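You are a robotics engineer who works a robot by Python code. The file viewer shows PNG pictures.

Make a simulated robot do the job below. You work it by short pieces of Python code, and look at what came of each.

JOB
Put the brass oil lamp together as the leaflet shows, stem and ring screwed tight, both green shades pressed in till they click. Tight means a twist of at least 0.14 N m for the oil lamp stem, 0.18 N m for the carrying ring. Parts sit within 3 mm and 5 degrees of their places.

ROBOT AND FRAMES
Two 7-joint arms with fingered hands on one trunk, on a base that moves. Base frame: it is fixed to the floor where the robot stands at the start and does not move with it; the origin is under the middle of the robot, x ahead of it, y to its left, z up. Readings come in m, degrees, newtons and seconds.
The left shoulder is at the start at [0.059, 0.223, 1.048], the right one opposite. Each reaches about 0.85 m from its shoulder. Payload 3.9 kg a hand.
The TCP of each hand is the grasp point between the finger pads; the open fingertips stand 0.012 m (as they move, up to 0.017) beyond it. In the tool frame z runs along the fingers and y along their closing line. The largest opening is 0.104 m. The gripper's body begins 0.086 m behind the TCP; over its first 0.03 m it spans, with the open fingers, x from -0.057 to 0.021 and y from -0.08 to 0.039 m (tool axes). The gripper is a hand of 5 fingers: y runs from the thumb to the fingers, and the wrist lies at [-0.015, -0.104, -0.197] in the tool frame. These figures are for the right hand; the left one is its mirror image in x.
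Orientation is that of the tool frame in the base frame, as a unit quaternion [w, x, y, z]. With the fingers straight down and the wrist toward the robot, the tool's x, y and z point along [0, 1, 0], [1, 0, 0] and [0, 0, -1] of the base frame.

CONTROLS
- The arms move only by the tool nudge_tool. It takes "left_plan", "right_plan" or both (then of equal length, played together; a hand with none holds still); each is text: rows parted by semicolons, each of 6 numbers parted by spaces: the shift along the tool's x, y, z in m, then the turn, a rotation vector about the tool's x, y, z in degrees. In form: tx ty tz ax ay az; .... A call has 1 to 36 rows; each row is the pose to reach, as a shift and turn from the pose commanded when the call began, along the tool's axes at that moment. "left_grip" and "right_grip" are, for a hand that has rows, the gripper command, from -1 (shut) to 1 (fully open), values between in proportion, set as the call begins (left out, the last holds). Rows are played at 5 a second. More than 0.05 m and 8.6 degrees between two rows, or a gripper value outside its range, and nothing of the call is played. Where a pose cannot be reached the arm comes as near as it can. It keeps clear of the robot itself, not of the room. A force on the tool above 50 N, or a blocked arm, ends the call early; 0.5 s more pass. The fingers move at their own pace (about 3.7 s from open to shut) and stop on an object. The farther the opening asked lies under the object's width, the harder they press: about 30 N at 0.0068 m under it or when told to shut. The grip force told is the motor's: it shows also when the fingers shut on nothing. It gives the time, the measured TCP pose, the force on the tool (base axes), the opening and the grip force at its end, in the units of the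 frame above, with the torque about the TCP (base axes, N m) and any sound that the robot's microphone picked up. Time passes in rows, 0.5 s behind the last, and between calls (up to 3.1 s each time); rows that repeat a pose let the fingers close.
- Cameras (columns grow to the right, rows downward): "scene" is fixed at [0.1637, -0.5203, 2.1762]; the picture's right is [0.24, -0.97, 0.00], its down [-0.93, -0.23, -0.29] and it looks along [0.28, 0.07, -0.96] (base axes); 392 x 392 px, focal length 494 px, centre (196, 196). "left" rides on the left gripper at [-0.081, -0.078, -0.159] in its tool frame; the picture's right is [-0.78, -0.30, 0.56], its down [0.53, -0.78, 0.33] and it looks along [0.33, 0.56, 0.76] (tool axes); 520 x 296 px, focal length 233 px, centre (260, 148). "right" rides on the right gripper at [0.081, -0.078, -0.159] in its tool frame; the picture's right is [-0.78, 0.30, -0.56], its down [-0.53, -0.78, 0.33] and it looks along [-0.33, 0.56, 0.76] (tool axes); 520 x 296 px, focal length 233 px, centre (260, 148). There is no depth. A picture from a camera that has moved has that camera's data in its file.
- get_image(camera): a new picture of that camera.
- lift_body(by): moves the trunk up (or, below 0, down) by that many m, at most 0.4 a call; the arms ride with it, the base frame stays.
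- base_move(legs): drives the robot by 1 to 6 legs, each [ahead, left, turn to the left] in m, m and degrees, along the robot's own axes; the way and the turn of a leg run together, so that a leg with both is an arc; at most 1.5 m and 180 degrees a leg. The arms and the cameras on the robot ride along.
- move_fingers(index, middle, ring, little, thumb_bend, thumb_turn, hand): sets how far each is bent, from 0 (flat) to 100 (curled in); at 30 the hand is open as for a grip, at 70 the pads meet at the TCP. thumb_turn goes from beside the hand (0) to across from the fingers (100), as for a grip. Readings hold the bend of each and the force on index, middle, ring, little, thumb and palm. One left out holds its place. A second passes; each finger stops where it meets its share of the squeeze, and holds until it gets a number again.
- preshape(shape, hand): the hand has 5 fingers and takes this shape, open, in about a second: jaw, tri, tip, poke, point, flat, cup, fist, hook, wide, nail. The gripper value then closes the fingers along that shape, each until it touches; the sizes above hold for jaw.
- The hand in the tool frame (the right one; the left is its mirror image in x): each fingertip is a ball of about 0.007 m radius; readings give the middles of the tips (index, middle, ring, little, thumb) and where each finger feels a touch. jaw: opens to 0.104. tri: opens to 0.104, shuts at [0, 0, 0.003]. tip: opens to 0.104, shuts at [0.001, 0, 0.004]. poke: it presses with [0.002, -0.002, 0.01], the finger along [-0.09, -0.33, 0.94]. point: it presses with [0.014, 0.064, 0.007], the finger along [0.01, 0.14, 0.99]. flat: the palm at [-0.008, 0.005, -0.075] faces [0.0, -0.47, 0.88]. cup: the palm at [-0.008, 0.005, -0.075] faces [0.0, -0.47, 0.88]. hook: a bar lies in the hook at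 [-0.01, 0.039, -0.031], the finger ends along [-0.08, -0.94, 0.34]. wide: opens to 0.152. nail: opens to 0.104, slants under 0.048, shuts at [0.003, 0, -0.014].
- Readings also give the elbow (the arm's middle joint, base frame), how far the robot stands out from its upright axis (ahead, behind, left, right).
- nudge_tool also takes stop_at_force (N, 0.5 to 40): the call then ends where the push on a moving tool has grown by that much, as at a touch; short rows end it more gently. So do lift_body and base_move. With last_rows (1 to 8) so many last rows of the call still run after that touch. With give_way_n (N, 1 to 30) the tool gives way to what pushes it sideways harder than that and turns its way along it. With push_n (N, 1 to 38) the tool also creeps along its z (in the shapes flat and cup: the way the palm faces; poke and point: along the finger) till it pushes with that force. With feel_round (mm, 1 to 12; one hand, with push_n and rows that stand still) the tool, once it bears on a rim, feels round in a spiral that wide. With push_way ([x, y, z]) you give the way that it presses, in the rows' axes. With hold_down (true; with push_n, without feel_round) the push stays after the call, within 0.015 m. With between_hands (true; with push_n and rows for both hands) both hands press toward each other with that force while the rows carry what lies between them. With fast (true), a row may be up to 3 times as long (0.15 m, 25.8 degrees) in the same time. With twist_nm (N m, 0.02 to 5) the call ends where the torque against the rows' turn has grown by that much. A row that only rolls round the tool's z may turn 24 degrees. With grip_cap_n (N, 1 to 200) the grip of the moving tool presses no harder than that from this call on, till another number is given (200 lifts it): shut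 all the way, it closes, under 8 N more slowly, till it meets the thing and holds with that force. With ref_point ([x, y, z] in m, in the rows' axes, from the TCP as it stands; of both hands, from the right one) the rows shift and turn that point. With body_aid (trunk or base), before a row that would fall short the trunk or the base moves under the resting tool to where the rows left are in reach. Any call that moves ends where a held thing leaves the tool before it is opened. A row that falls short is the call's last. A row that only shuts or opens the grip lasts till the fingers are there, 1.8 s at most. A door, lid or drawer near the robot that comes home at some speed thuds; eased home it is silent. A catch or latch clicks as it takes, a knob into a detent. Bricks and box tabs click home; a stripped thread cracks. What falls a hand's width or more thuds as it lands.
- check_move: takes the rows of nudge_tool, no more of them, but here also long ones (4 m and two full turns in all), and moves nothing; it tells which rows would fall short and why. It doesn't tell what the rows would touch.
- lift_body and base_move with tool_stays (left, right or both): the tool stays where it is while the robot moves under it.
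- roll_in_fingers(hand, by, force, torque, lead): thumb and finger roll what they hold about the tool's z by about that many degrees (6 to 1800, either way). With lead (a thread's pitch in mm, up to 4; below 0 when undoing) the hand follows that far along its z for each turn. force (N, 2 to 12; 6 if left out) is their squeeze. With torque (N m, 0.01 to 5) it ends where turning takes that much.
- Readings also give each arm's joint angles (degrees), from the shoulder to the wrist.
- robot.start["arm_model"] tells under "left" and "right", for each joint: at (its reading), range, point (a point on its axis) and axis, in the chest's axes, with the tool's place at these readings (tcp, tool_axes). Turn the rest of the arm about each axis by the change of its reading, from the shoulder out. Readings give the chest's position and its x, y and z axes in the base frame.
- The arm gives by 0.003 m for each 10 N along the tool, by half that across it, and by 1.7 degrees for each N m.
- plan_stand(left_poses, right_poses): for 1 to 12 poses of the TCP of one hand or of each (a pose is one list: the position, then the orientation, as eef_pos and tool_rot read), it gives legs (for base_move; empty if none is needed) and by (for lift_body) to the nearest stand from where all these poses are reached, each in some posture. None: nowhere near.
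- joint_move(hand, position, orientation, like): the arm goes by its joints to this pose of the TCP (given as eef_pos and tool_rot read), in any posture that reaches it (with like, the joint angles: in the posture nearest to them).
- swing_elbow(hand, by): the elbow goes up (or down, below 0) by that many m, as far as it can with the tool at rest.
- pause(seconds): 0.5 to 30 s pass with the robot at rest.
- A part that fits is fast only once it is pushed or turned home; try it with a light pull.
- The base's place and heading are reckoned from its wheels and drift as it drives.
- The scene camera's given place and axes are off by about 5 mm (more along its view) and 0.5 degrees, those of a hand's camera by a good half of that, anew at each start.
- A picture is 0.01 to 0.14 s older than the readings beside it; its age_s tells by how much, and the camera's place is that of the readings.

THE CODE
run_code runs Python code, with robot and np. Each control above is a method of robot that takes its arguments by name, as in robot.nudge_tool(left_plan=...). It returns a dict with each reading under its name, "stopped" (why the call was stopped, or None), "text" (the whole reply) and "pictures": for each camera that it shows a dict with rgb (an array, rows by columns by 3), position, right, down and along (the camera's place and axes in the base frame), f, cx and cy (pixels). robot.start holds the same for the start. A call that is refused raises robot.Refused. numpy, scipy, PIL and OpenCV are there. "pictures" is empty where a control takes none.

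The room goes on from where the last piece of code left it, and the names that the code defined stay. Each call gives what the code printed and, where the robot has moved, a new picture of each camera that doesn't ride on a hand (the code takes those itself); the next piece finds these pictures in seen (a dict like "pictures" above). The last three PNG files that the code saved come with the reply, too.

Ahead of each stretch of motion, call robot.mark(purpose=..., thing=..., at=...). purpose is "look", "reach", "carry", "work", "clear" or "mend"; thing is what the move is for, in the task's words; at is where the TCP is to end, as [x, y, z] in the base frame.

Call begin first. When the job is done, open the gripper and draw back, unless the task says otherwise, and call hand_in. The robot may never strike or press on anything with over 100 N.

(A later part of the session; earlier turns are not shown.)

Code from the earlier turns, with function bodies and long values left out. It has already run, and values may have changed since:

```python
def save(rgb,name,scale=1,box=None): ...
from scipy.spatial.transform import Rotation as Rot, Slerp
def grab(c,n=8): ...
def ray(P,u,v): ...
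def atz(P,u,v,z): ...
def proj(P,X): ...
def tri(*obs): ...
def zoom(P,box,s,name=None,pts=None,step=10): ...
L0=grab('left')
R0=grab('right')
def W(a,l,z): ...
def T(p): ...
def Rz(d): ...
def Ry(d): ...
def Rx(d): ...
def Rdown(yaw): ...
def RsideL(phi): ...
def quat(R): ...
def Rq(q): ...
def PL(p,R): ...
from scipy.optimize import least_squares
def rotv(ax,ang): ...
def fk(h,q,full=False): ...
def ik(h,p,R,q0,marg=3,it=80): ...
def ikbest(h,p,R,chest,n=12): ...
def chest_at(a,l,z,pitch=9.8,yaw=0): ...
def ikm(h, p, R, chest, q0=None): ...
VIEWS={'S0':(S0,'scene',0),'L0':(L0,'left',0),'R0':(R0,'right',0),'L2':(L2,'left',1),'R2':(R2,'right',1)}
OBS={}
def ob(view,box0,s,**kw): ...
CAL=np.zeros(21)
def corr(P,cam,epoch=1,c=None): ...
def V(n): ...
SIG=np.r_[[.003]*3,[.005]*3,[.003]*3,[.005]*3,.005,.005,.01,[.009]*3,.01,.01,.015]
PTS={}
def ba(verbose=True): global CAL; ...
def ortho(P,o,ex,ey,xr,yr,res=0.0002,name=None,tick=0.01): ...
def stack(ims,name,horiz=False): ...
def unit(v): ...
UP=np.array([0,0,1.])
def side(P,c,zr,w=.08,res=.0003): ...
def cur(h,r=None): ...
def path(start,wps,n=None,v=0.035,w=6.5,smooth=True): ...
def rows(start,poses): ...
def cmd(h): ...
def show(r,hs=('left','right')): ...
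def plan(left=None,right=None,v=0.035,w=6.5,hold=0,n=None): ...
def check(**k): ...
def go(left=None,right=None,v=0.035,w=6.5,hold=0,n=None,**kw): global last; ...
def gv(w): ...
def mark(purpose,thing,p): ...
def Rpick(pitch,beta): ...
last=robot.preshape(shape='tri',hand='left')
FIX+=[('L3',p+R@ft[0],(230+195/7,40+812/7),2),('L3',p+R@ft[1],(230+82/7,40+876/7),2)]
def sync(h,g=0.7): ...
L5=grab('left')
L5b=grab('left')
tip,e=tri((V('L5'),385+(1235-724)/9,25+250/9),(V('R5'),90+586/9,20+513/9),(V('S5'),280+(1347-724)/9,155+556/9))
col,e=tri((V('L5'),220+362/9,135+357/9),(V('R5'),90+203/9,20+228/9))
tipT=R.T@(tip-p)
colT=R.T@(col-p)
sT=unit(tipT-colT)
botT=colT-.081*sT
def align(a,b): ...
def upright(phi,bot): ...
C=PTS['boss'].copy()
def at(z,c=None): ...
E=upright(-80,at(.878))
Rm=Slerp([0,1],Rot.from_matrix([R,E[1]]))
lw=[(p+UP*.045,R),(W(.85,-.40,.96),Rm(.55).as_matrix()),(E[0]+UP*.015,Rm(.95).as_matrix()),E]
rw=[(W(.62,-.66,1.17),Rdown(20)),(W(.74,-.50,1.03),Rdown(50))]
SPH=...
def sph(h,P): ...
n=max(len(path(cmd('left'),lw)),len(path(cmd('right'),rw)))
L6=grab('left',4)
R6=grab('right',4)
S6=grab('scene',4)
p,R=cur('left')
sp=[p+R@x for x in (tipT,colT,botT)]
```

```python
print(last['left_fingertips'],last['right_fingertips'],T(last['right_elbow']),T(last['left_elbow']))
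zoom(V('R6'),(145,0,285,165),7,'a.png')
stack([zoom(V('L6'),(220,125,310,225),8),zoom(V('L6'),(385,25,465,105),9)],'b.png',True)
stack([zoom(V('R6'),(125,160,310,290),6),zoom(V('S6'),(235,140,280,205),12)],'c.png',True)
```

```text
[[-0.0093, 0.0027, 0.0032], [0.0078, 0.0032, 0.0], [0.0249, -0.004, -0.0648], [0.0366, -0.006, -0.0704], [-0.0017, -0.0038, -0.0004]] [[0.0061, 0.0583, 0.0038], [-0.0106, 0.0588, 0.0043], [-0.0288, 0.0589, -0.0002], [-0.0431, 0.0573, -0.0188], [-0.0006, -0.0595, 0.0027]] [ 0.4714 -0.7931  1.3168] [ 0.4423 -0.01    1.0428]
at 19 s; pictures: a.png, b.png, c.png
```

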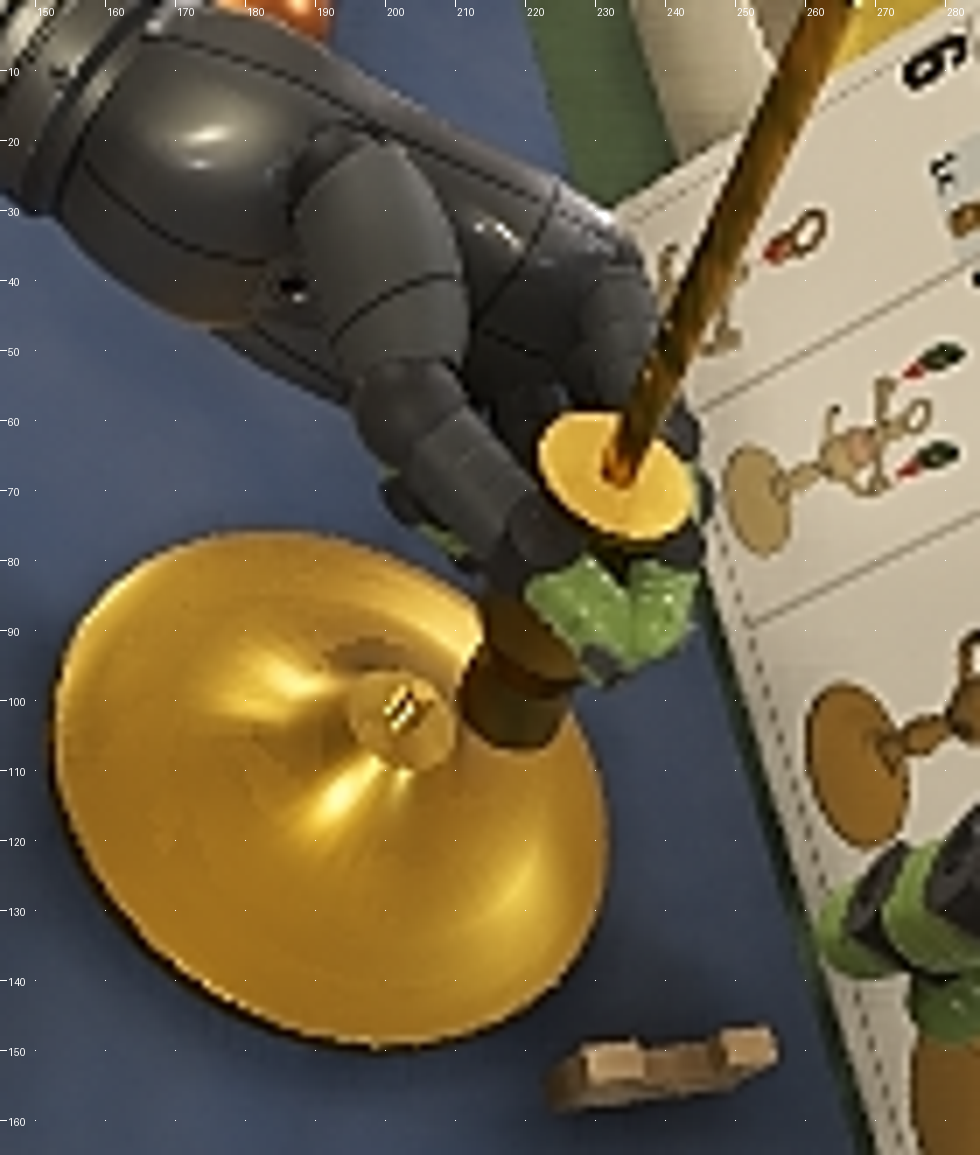

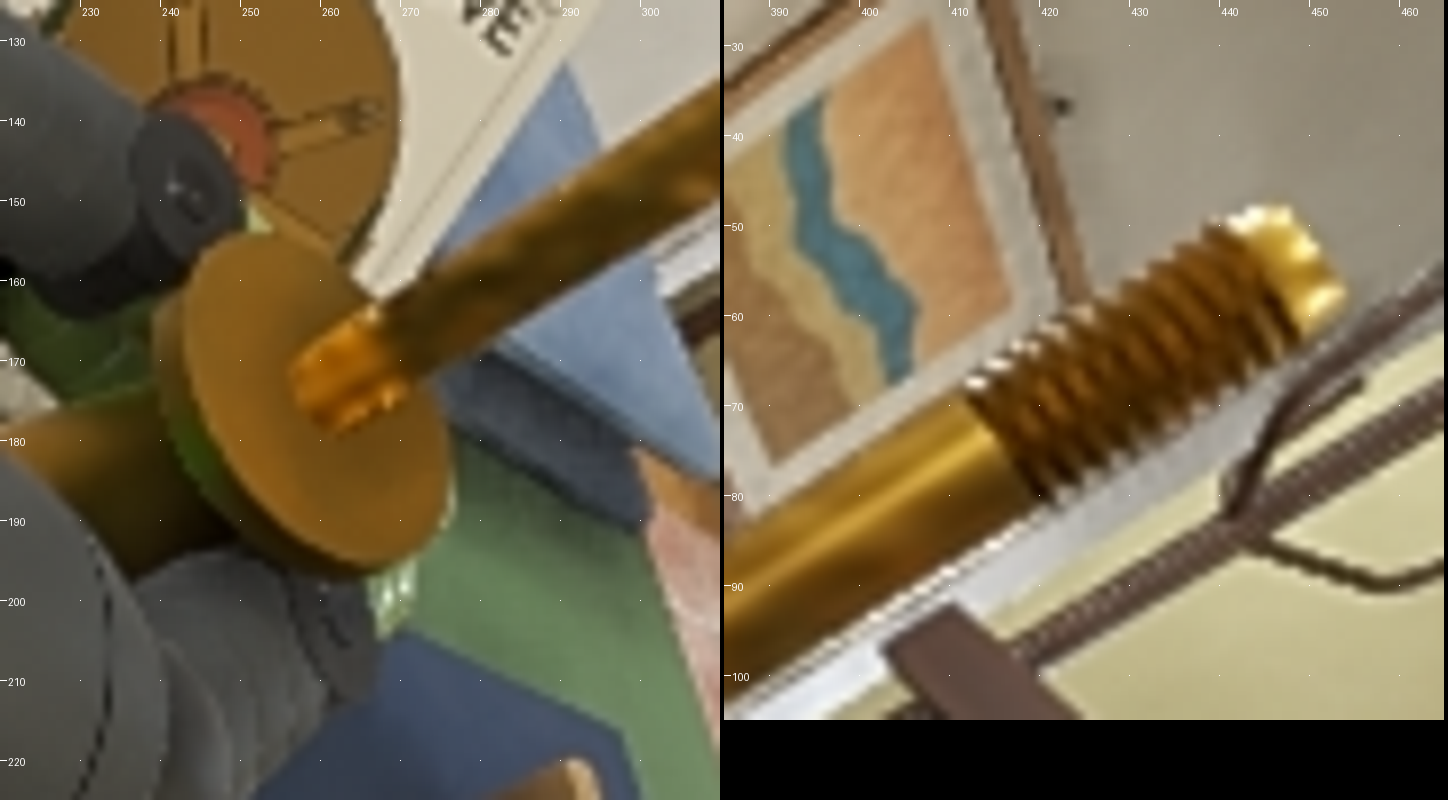

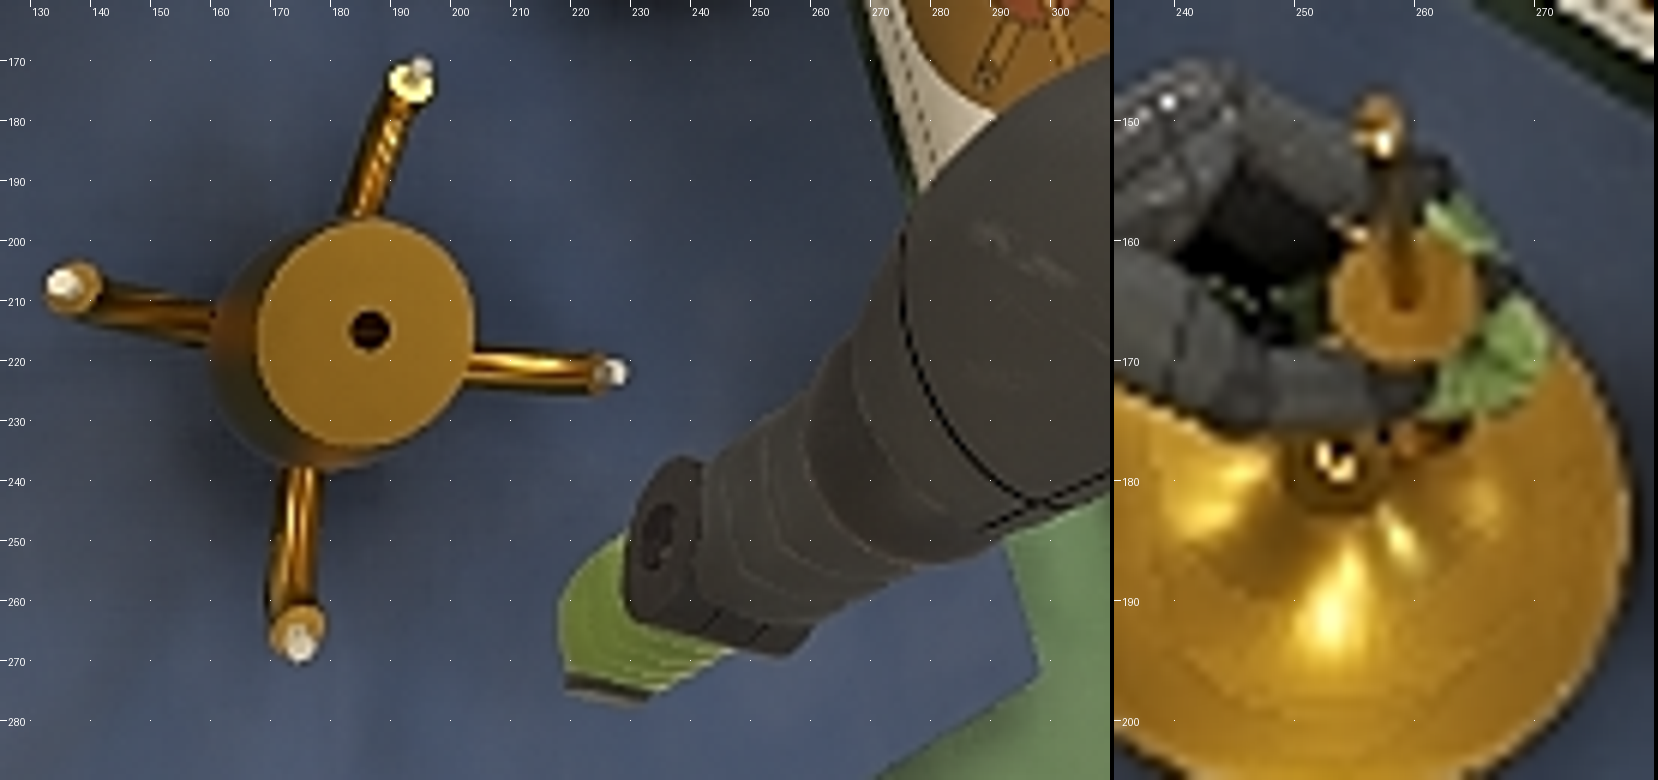

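```python
ob('R6',(125,160),6,font=(369,330),w1=(421,67),w2=(615,372),w3=(299,645),w4=(62,283),m3=(1042,677))
ob('R6',(145,0),7,boss=(402,722),c6=(618,472))
ob('L6',(220,125),8,m3=(624,735),c6=(320,398))
ob('L6',(385,25),9,t6=(1316-724,243))
ob('S6',(235,140),12,t6=(1378-1114,118),c6=(1404-1114,298))
ob('L6',(0,0),2,w2=(606,546))
DV={}
def pert(P,d):
    Rc=np.array([P['right'],P['down'],P['along']]).T;Q=Rot.from_rotvec(d[3:]).as_matrix();o=P['position']+.19*P['along']
    Rc=Q@Rc;O=dict(P);O.update(position=o+d[:3]+Q@(P['position']-o),right=Rc[:,0],down=Rc[:,1],along=Rc[:,2]);return O
def V(n):
    P=corr(*VIEWS[n]);return pert(P,DV[n]) if n in DV else P
from scipy.sparse import lil_matrix
def ba(verbose=True):
    global CAL
    names=[k for k in OBS if len(OBS[k])>1]
    used=sorted({v for k in names for v in OBS[k]}|{f[0] for f in FIX});hv=[v for v in used if VIEWS[v][1]!='scene']
    X0=[tri(*[(V(v),*uv) for v,uv in OBS[k].items()])[0] for k in names]
    n0=21+6*len(hv);sv=np.tile([.0004]*3+[.002]*3,len(hv))
    idx={v:[i for i,k in enumerate(names) if v in OBS[k]] for v in used};uvs={v:np.array([OBS[names[i]][v] for i in idx[v]]).reshape(-1,2) for v in used}
    mi=[i for i,k in enumerate(names) if k in('m1','m2','m3','m4')]
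    def res(x,det=False):
        c=x[:21];X=x[n0:].reshape(-1,3);V0={v:corr(*VIEWS[v],c=c) for v in used};Vs=dict(V0);out=[c/SIG,x[21:n0]/sv];dd={}
        for i,v in enumerate(hv): Vs[v]=pert(Vs[v],x[21+6*i:27+6*i])
        for v in used:
            e=proj(Vs[v],X[idx[v]])-uvs[v];out.append(e.ravel()/.35)
            if det:
                for i,ei in zip(idx[v],e): dd.setdefault(names[i],[]).append((v,round(float(np.linalg.norm(ei)),1)))
        zs=X[mi,2];out.append((zs-zs.mean())/.0005)
        out+=[(proj(V0[v],xx)-uv)/s for v,xx,uv,s in FIX]
        return dd if det else np.concatenate(out)
    s=least_squares(res,np.r_[CAL,np.ravel([DV.get(v,np.zeros(6)) for v in hv]),np.ravel(X0)],loss='soft_l1',f_scale=2,x_scale=0.003,max_nfev=25)
    CAL=s.x[:21];dd=res(s.x,True);sd=np.sqrt(np.diag(np.linalg.inv(s.jac.T@s.jac)))
    for i,v in enumerate(hv): DV[v]=s.x[21+6*i:27+6*i]
    for i,k in enumerate(names):
        PTS[k]=s.x[n0+3*i:n0+3+3*i]
        if verbose is True or (verbose and k in verbose): print(k,T(PTS[k]),(sd[n0+3*i:n0+3+3*i]*1000).round(1),dd[k])
    print('cal',CAL[:12],'sd',(sd[:12]*1000).round(1),'cost',round(s.cost,1))
ba()
print(np.linalg.norm(PTS['t6']-PTS['c6']),T(unit(PTS['t6']-PTS['c6'])))
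def circ(c,n,r,k=24):
    e1=unit(np.cross(n,[1,.1,0.01]));e2=np.cross(n,e1);return [c+r*(np.cos(t)*e1+np.sin(t)*e2) for t in np.linspace(0,2*np.pi,k,endpoint=False)]
s=unit(PTS['t6']-PTS['c6']);bot=PTS['c6']-.081*s;print(T(bot))
zoom(V('R6'),(145,0,285,165),7,'a.png',pts=circ(bot,s,.012)+[PTS['c6']+s*t for t in np.arange(0,.12,.01)]+circ(PTS['boss'],UP,.013)+circ(at(.814,PTS['boss']),UP,.075,60))
```

```text
m3 [ 0.9379 -0.664   0.8115] [1.4 1.3 1.2] [('L2', 0.4), ('L3', 0.1), ('L6', 0.2), ('R2', 0.3), ('R6', 0.2), ('S0', 0.2)]
font [ 0.7355 -0.5021  0.8616] [1.4 0.8 2.4] [('L2', 0.1), ('R2', 0.1), ('R6', 0.2), ('S0', 0.1)]
w1 [ 0.7626 -0.4426  0.8581] [1.8 0.9 3.1] [('L2', 0.1), ('R2', 0.1), ('R6', 0.1)]
w2 [ 0.7949 -0.529   0.8587] [1.1 0.8 0.8] [('L2', 0.3), ('L3', 0.2), ('L4', 0.1), ('L6', 0.4), ('R2', 0.3), ('R6', 0.4), ('S0', 0.2)]
w3 [ 0.708  -0.5611  0.8598] [1.2 0.9 2.2] [('L2', 0.4), ('R2', 0.1), ('R6', 0.1), ('S0', 0.3)]
w4 [ 0.6763 -0.4756  0.8583] [1.5 0.8 5.9] [('L2', 0.3), ('R6', 0.2), ('S0', 0.1)]
tipB [ 0.8697 -0.611   0.8412] [1.6 1.3 2. ] [('L2', 0.2), ('L3', 0.1), ('R2', 0.5), ('S0', 0.5)]
lf2 [ 0.9555 -0.5159  0.8029] [1.8 0.9 1.5] [('L2', 0.4), ('L3', 0.5), ('L4', 0.2), ('R2', 0.2), ('S0', 0.2)]
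boss [ 0.8086 -0.3202  0.8457] [3.  1.7 4.5] [('L2', 0.0), ('R2', 0.2), ('R6', 0.2)]
collar [ 0.8712 -0.488   0.8416] [1.4 0.8 1.2] [('L2', 0.2), ('L3', 0.2), ('L4', 0.1), ('R2', 0.2), ('S0', 0.3)]
bar [ 0.5651 -0.5168  0.8332] [1.1 0.9 1.8] [('L2', 0.1), ('R0', 0.1), ('R2', 0.2), ('S0', 0.2)]
slotB [ 0.558  -0.587   0.8267] [1.1 1.  2. ] [('L2', 0.2), ('R0', 0.2), ('R2', 0.4), ('S0', 0.2)]
m4 [ 0.5399 -0.6625  0.8114] [1.2 1.1 1.4] [('R2', 0.1), ('S0', 0.2)]
blk1 [ 0.6312 -0.252   0.8308] [1.9 1.2 3.4] [('R0', 0.1), ('S0', 0.1)]
blk2 [ 0.593  -0.2504  0.822 ] [1.9 1.2 3.8] [('R0', 0.2), ('S0', 0.2)]
m1 [0.5459 0.0375 0.8112] [2.1 1.5 1.4] [('L0', 0.3), ('R0', 0.5), ('S0', 0.0)]
m2 [0.9414 0.0356 0.8115] [2.5 1.8 1.4] [('R0', 0.2), ('S0', 0.2)]
lid [ 0.8336 -0.0508  0.848 ] [2.4 1.5 2.1] [('L0', 0.1), ('R0', 0.2), ('S0', 0.1)]
lfc [ 0.9869 -0.4458  0.8608] [2.2 1.  1.6] [('L2', 0.3), ('L3', 0.2), ('R2', 0.1)]
lfs [ 1.1459 -0.5169  0.8036] [5.1 1.7 3.1] [('L3', 0.1), ('R2', 0.2)]
c6 [ 0.8101 -0.3239  0.958 ] [1.1 0.9 0.6] [('L6', 0.2), ('R6', 0.4), ('S6', 0.1)]
t6 [ 0.796  -0.309   1.0746] [1.2 1.2 1.2] [('L6', 0.1), ('S6', 0.4)]
cal [ 0.0028 -0.0015  0.0034  0.0006  0.0024 -0.0002  0.0007  0.0009 -0.0024 -0.0087 -0.0031  0.0005] sd [0.8 1.  1.1 1.7 2.1 2.5 1.4 1.2 1.2 2.6 2.5 2.1] cost 24.6
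0.1184369085837198 [-0.1193  0.1256  0.9849]
[ 0.8198 -0.3341  0.8782]
at 19 s; pictures: a.png
```

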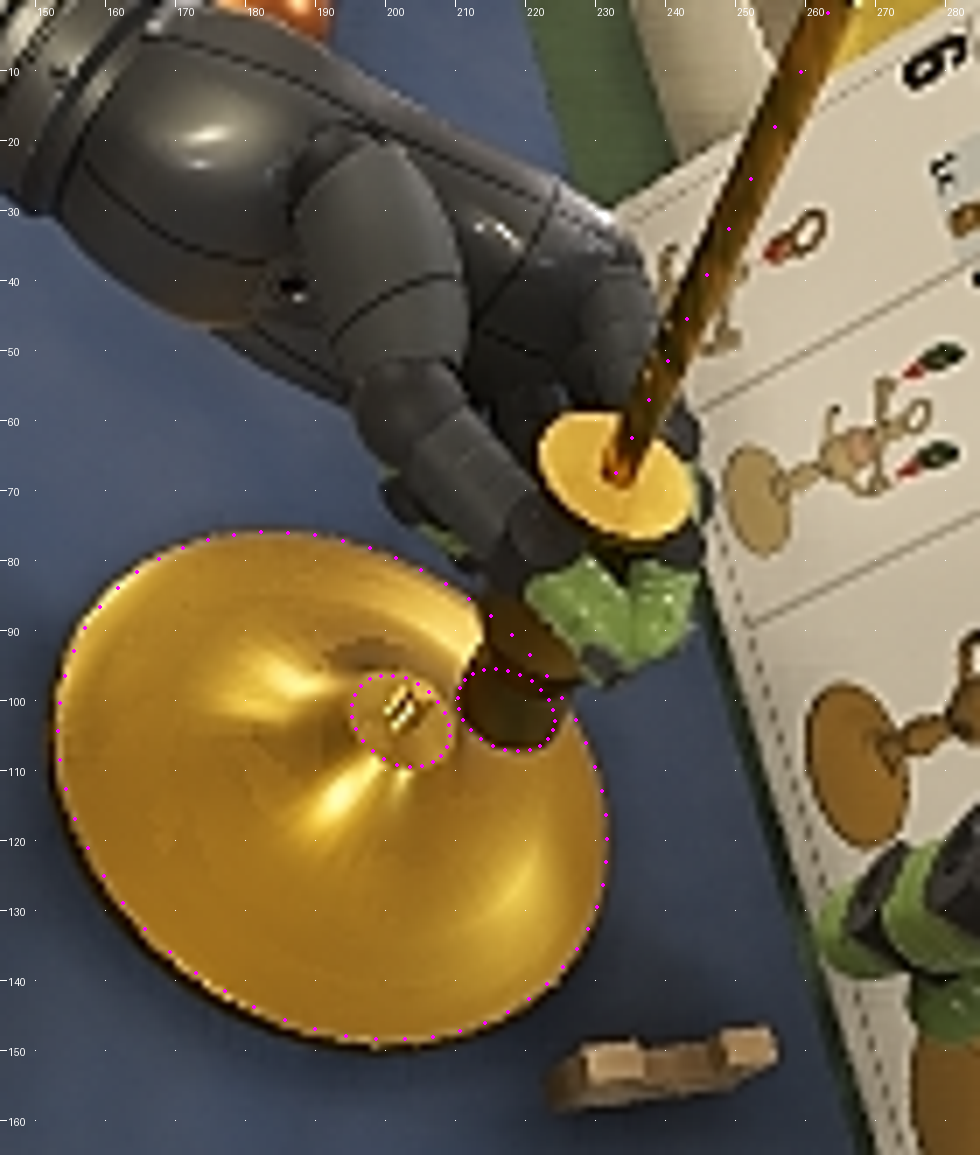

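```python
C=PTS['boss'].copy()
stack([side(V(v),C,(.82,.885),.03,.00015) for v in ('L6','R2','R6','L2')],'a.png',True)
stack([zoom(V('L6'),(130,215,220,296),8,pts=circ(C,UP,.013)+circ(C+UP*.008,UP,.004)+circ(at(.815),UP,.0755,90)),zoom(V('L2'),(255,170,335,250),8,pts=circ(C,UP,.013)+circ(at(.815),UP,.0755,60))],'b.png',True)
```

```text
at 19 s; pictures: a.png, b.png
```

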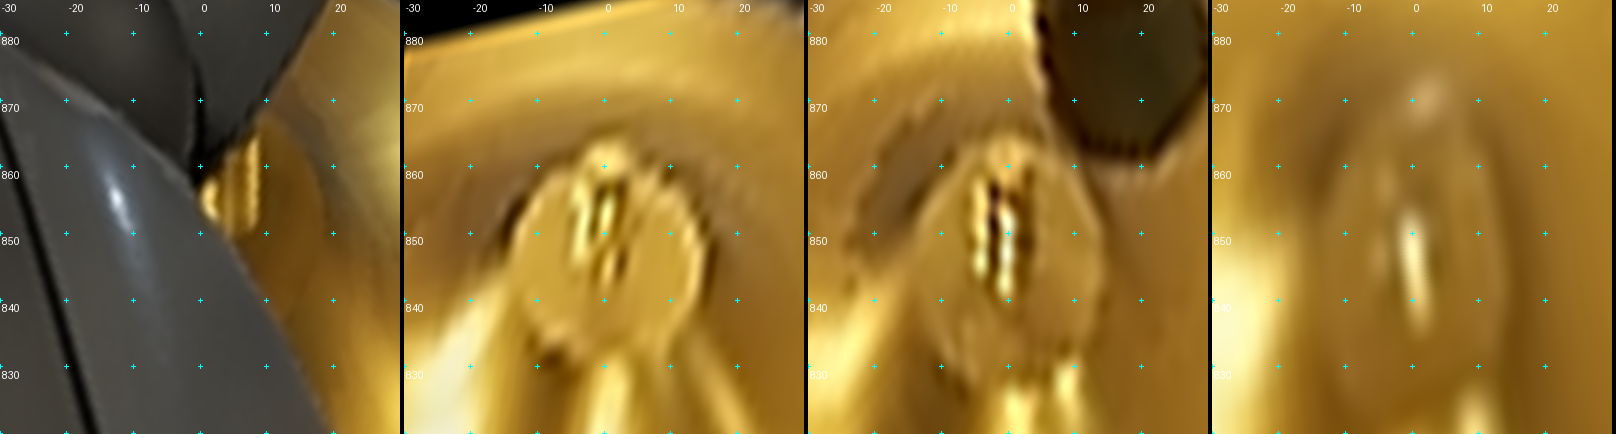

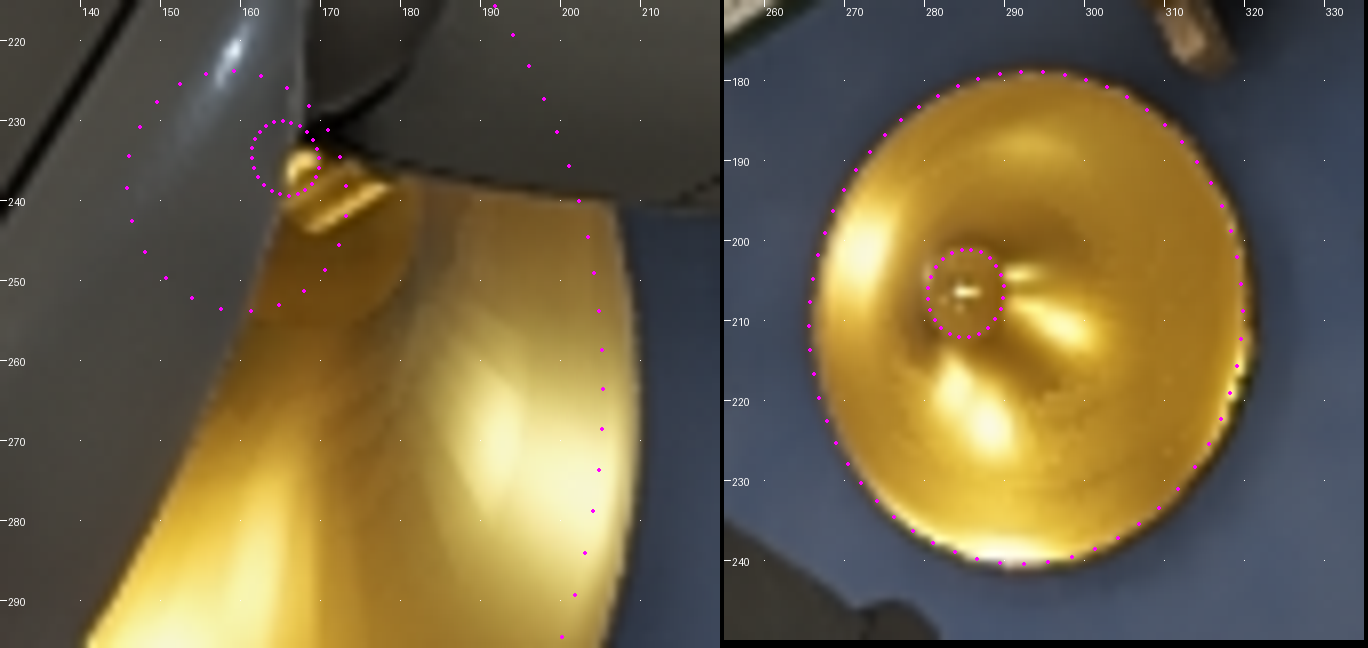

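```python
OBS['boss']['L6']=(168.6,239.2)
ba(['boss','c6','t6','m3','font'])
C=PTS['boss'].copy()
stack([side(V(v),C,(.82,.885),.03,.00015) for v in ('L6','R2','R6','L2')],'a.png',True)
stack([zoom(V('L6'),(130,215,220,296),6,pts=circ(C,UP,.013)+circ(C,UP,.004)+circ(at(.8165),UP,.075,90)),zoom(V('L2'),(255,170,335,250),6,pts=circ(C,UP,.013)+circ(at(.8165),UP,.075,60)),zoom(V('R6'),(145,70,240,155),6,pts=circ(C,UP,.013)+circ(at(.8165),UP,.075,60))],'b.png',True)
```

```text
m3 [ 0.9381 -0.6642  0.8117] [1.4 1.3 1.2] [('L2', 0.4), ('L3', 0.1), ('L6', 0.2), ('R2', 0.3), ('R6', 0.2), ('S0', 0.2)]
font [ 0.7356 -0.5023  0.8622] [1.4 0.8 2.4] [('L2', 0.1), ('R2', 0.1), ('R6', 0.2), ('S0', 0.1)]
boss [ 0.8059 -0.3239  0.8525] [1.1 0.7 0.8] [('L2', 0.3), ('L6', 0.1), ('R2', 0.4), ('R6', 0.2)]
c6 [ 0.8104 -0.324   0.9579] [1.1 0.9 0.6] [('L6', 0.3), ('R6', 0.5), ('S6', 0.1)]
t6 [ 0.7963 -0.3091  1.0749] [1.1 1.2 1.2] [('L6', 0.1), ('S6', 0.5)]
cal [ 0.0027 -0.0017  0.0033  0.0008  0.0025 -0.0005  0.0011  0.001  -0.0025 -0.0086 -0.0033  0.0011] sd [0.8 1.  1.1 1.7 2.1 2.5 1.4 1.2 1.2 2.6 2.5 2.1] cost 26.1
at 19 s; pictures: a.png, b.png
```

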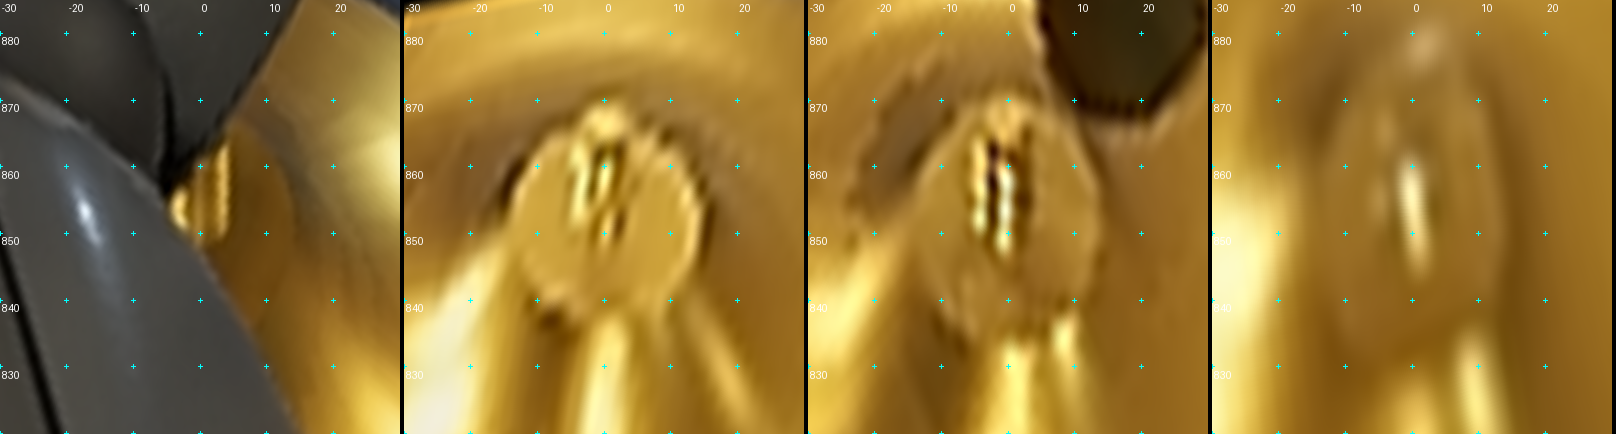

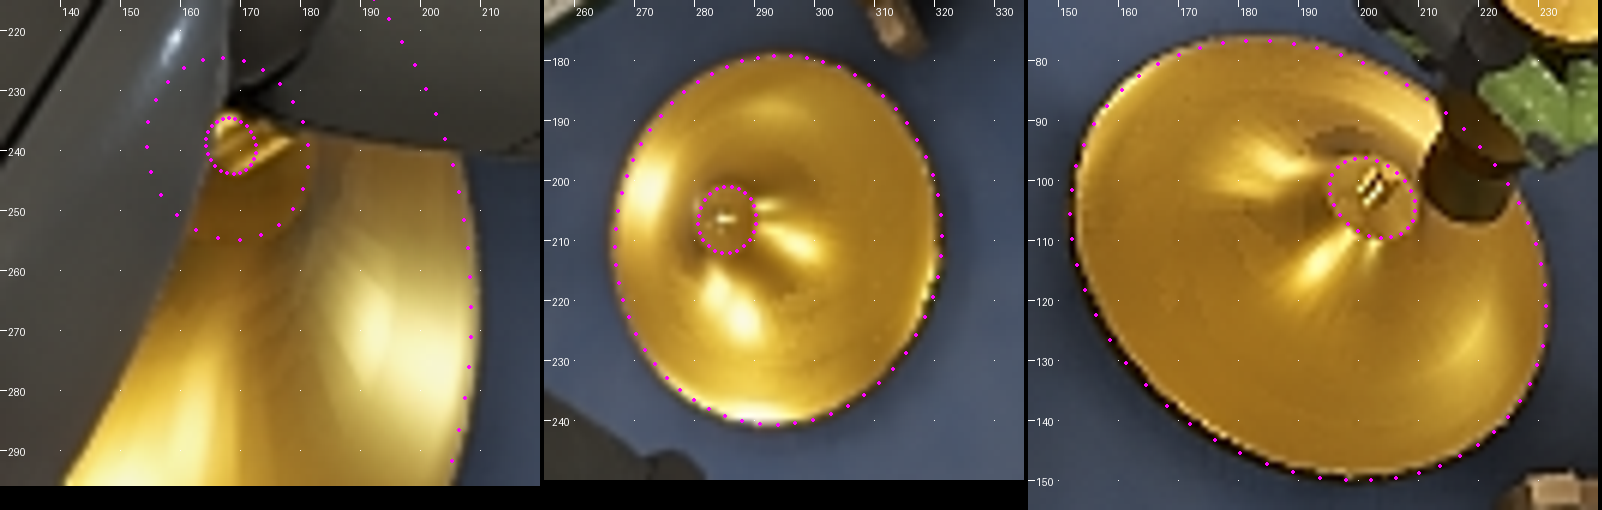

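```python
p,R=cur('left');tipT=R.T@(PTS['t6']-p);colT=R.T@(PTS['c6']-p);sT=unit(tipT-colT);botT=colT-.081*sT
E=upright(-80,at(.8715));print(T(E[0]+E[1]@np.array([.015,-.104,-.197])))
mark('carry','oil lamp stem',E[0])
go(left=[E],w=4)
sync('left')
def snap(i,cams='LRS'):
    for c in cams:
        cam={'L':'left','R':'right','S':'scene'}[c];VIEWS[c+str(i)]=(grab(cam,4),cam,0 if c=='S' else 1)
snap(7)
def stempts():
    p,R=cur('left');s=R@sT
    return circ(p+R@botT,s,.012)+circ(p+R@colT,s,.015)+[p+R@colT+s*t for t in np.linspace(0,.1187,7)]
sp=stempts()
stack([zoom(V('R7'),(185,0,290,125),7,pts=sp),zoom(V('S7'),(235,135,280,200),12,pts=sp)],'a.png',True)
zoom(V('L7'),(150,30,470,270),4,'b.png',pts=sp+circ(C,UP,.013))
```

```text
[ 0.6717 -0.1706  0.9641]
t 20.7 stopped: None chest [ 0.1751 -0.3983  1.2082]
   left_touch : [[-0.011, 0.0107, -0.0204], [0.0096, 0.0079, -0.0054], [0.0273, 0.0121, -0.0321], None, [-0.0005, -0.0079, -0.0204]]
   left joints allow a turn about the tool's z of : [70.0, -120.0]
left [ 0.8059 -0.3448  0.9271] F [-0.7  0.5 -2.5] M [-0.05  0.    0.02] w 0.0013 gf 30.5 [16.1, 14.4, 15.0, 0.1, 10.7, 0.0] q [56.5, 37.8, -79.5, 78.3, 52.4, 3.1, 101.1]
    off cmd mm [-0.9 -0.1 -1.1] deg [0.2 0.1 0.1]
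at 21 s; pictures: scene, a.png, b.png
```

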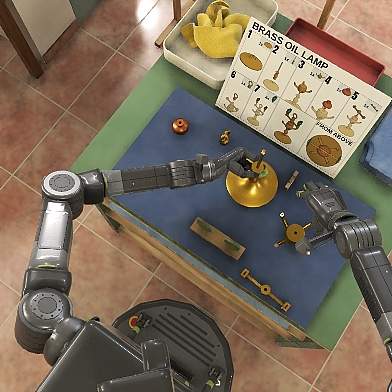

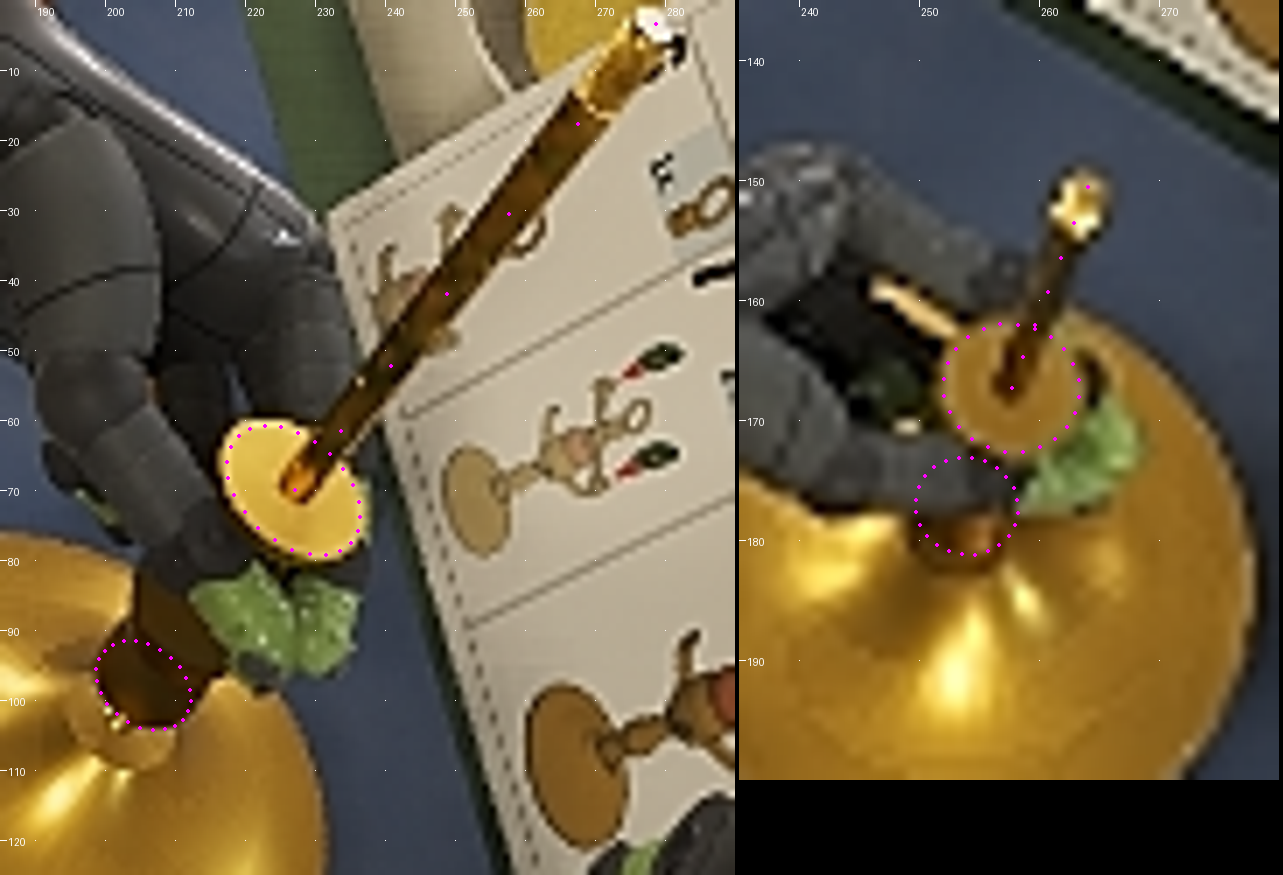

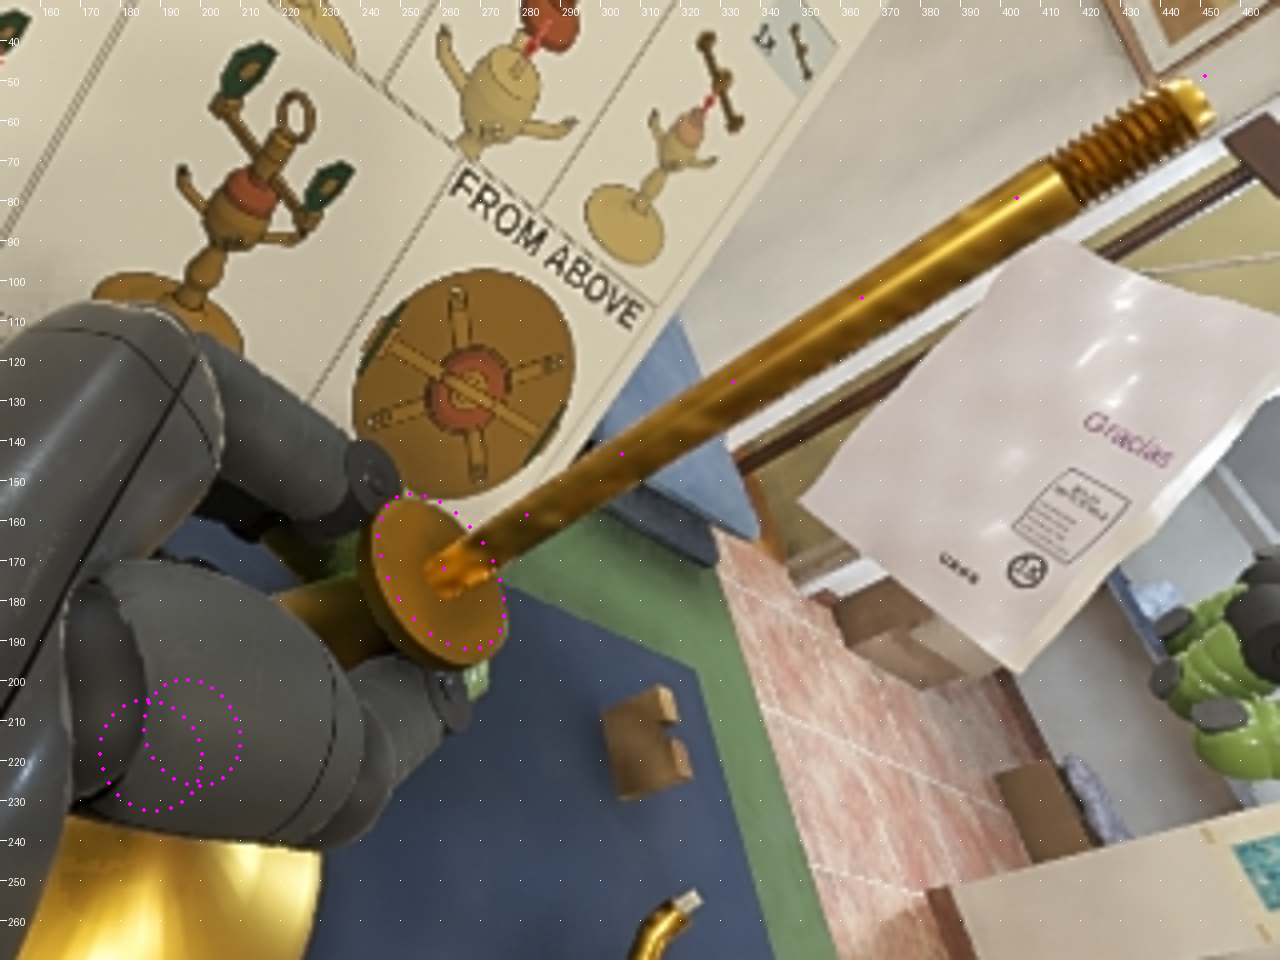

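```python
MOUNT={}
for h,P in (('left',L0),('right',R0)):
    p,R=cur(h,robot.start);Rc=np.array([P['right'],P['down'],P['along']]).T
    MOUNT[h]=(R.T@(P['position']-p),R.T@Rc)
def vpose(v):
    P,h,_=VIEWS[v];Rc=np.array([P['right'],P['down'],P['along']]).T
    R=Rot.from_matrix(Rc@MOUNT[h][1].T).as_matrix();return P['position']-R@MOUNT[h][0],R
print(T(vpose('L7')[0]),T(cur('left')[0]),T(vpose('L6')[0]))
c7,e=tri((V('L7'),150+440/4,30+578/4),(V('R7'),185+297/7,488/7));print(T(c7),e)
t7,e=tri((V('L7'),150+1203/4,30+95/4),(V('R7'),185+660/7,22/7),(V('S7'),235+(1086-739)/12,135+186/12));print(T(t7),e,np.linalg.norm(t7-c7))
s=unit(t7-c7);b7=c7-.081*s;print(T(s),T(b7),T(C))
stack([side(V(v),C,(.83,1.08),.04,.00025) for v in ('L7','R7')],'a.png',True)
```

```text
[ 0.8045 -0.3472  0.9255] [ 0.8059 -0.3448  0.9271] [ 0.8141 -0.3503  0.9365]
[ 0.8045 -0.3239  0.9511] [0.0011, 0.0011]
[ 0.8049 -0.3249  1.0701] [0.0014, 0.0009, 0.0008] 0.11897337493512856
[ 0.0034 -0.0089  1.    ] [ 0.8043 -0.3231  0.8701] [ 0.8059 -0.3239  0.8525]
at 21 s; pictures: a.png
```

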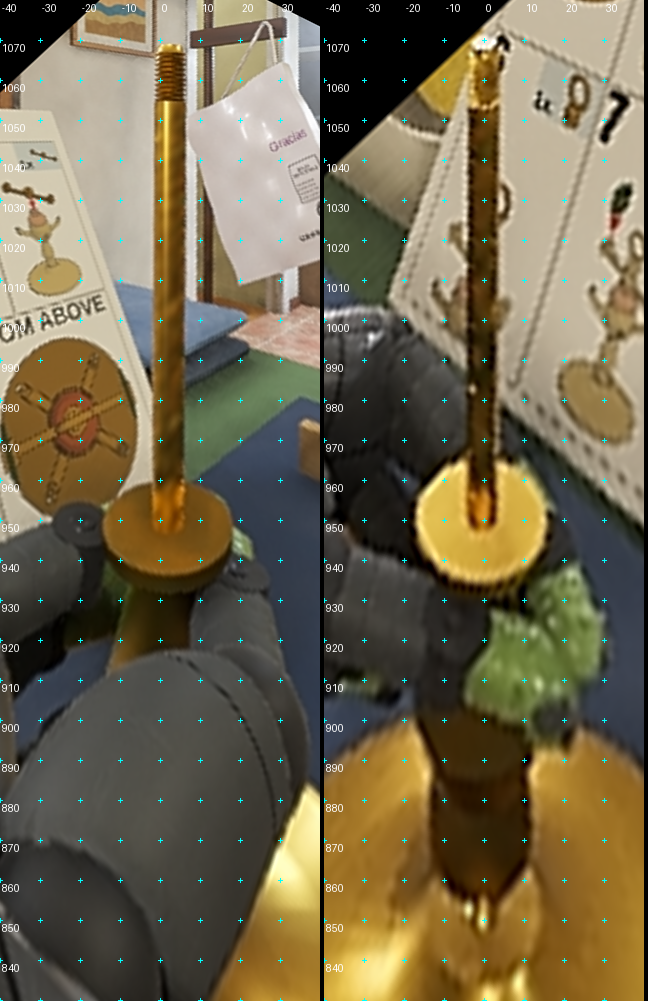

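```python
print(MOUNT['left'][0],MOUNT['right'][0])
p,R=cmd('left')
mark('carry','oil lamp stem',p-UP*.012)
go(left=[(p+W(.0012,0,-.002),R),(p+W(.0012,0,-.016),R)],v=.0018,stop_at_force=4)
snap(8)
stack([side(V(v),C,(.83,1.08),.04,.00025) for v in ('L8','R8')],'a.png',True)
```

```text
[-0.0821 -0.0777 -0.1611] [ 0.0794 -0.0783 -0.1601]
t 23.4 stopped: stopped in row 11 (left hand): the force on the tool changed by as much as was asked; the commanded pose now lies on the row's line, as far along as the tool got chest [ 0.174  -0.3975  1.2089]
   left_touch : [[-0.0115, 0.0113, -0.0217], [0.009, 0.0087, -0.0058], [0.0266, 0.0104, -0.0325], None, [-0.0001, -0.0076, -0.0204]]
   left joints allow a turn about the tool's z of : [60.0, -110.0]
   stopped in row 11 (left hand) : the force on the tool changed by as much as was asked; the commanded pose now lies on the row's line, as far along as the tool got
left [ 0.8057 -0.3452  0.9127] F [-4.4  0.8 -3.1] M [-0.07 -0.07  0.07] w 0.0009 gf 30.0 [13.2, 14.1, 14.1, 0.0, 15.7, 0.1] q [56.6, 36.6, -81.7, 75.4, 52.3, 6.0, 101.4]
    off cmd mm [-1.6 -0.4  1.3] deg [-0.  -0.1  0. ]
at 23 s; pictures: scene, a.png
```

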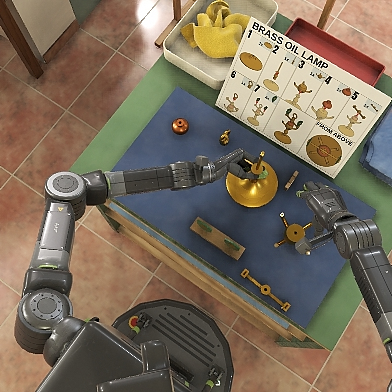

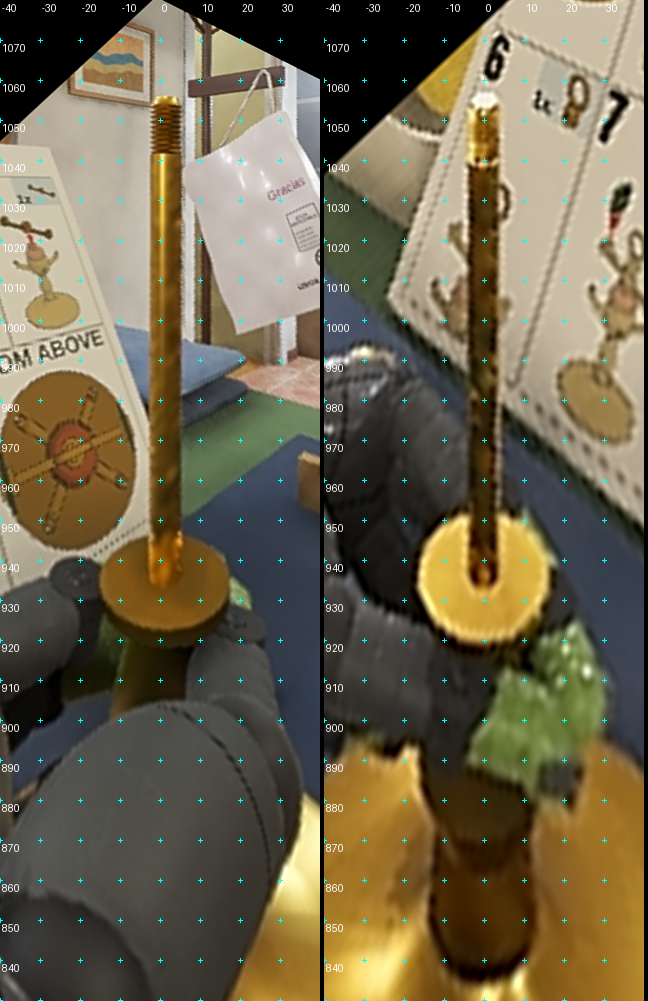

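```python
MOUNT['left']=(np.array([-.081,-.078,-.159]),MOUNT['left'][1]);MOUNT['right']=(np.array([.081,-.078,-.159]),MOUNT['right'][1])
p,R=cmd('left')
go(left=[(p+W(-.0006,0,-.001),R),(p+W(-.0006,0,-.003),R)],n=3,hold=2)
snap(9)
stack([side(V(v),C,(.83,1.08),.04,.00025) for v in ('L9','R9')],'a.png',True)
ringc=atz(V('S0'),165+830/14,110+432/14,.8125);print(T(ringc))
stack([side(V(v),ringc,(.79,.90),.03,.0002) for v in ('R0','S0','L3','L6','L2')],'b.png',True)
```

```text
t 24.5 stopped: None chest [ 0.1735 -0.3974  1.2089]
   left_mean force : [-2.61, 1.24, 1.72]
   left_touch : [[-0.0106, 0.01, -0.021], [0.0102, 0.0074, -0.0057], [0.027, 0.0108, -0.0321], None, [-0.0008, -0.0077, -0.0201]]
   right_mean force : [-0.26, -0.31, 0.49]
   left joints allow a turn about the tool's z of : [60.0, -30.0]
left [ 0.8057 -0.3452  0.9126] F [-2.9  1.4  1.7] M [ 0.04 -0.09  0.05] w 0.0009 gf 29.7 [13.0, 14.3, 13.8, 0.0, 15.6, 0.0] q [56.4, 36.5, -81.6, 75.2, 52.2, 6.2, 101.3]
    off cmd mm [ 0.6 -0.   2.9] deg [-0.  -0.3  0.1]
[ 0.8724 -0.1844  0.8125]
at 25 s; pictures: scene, a.png, b.png
```

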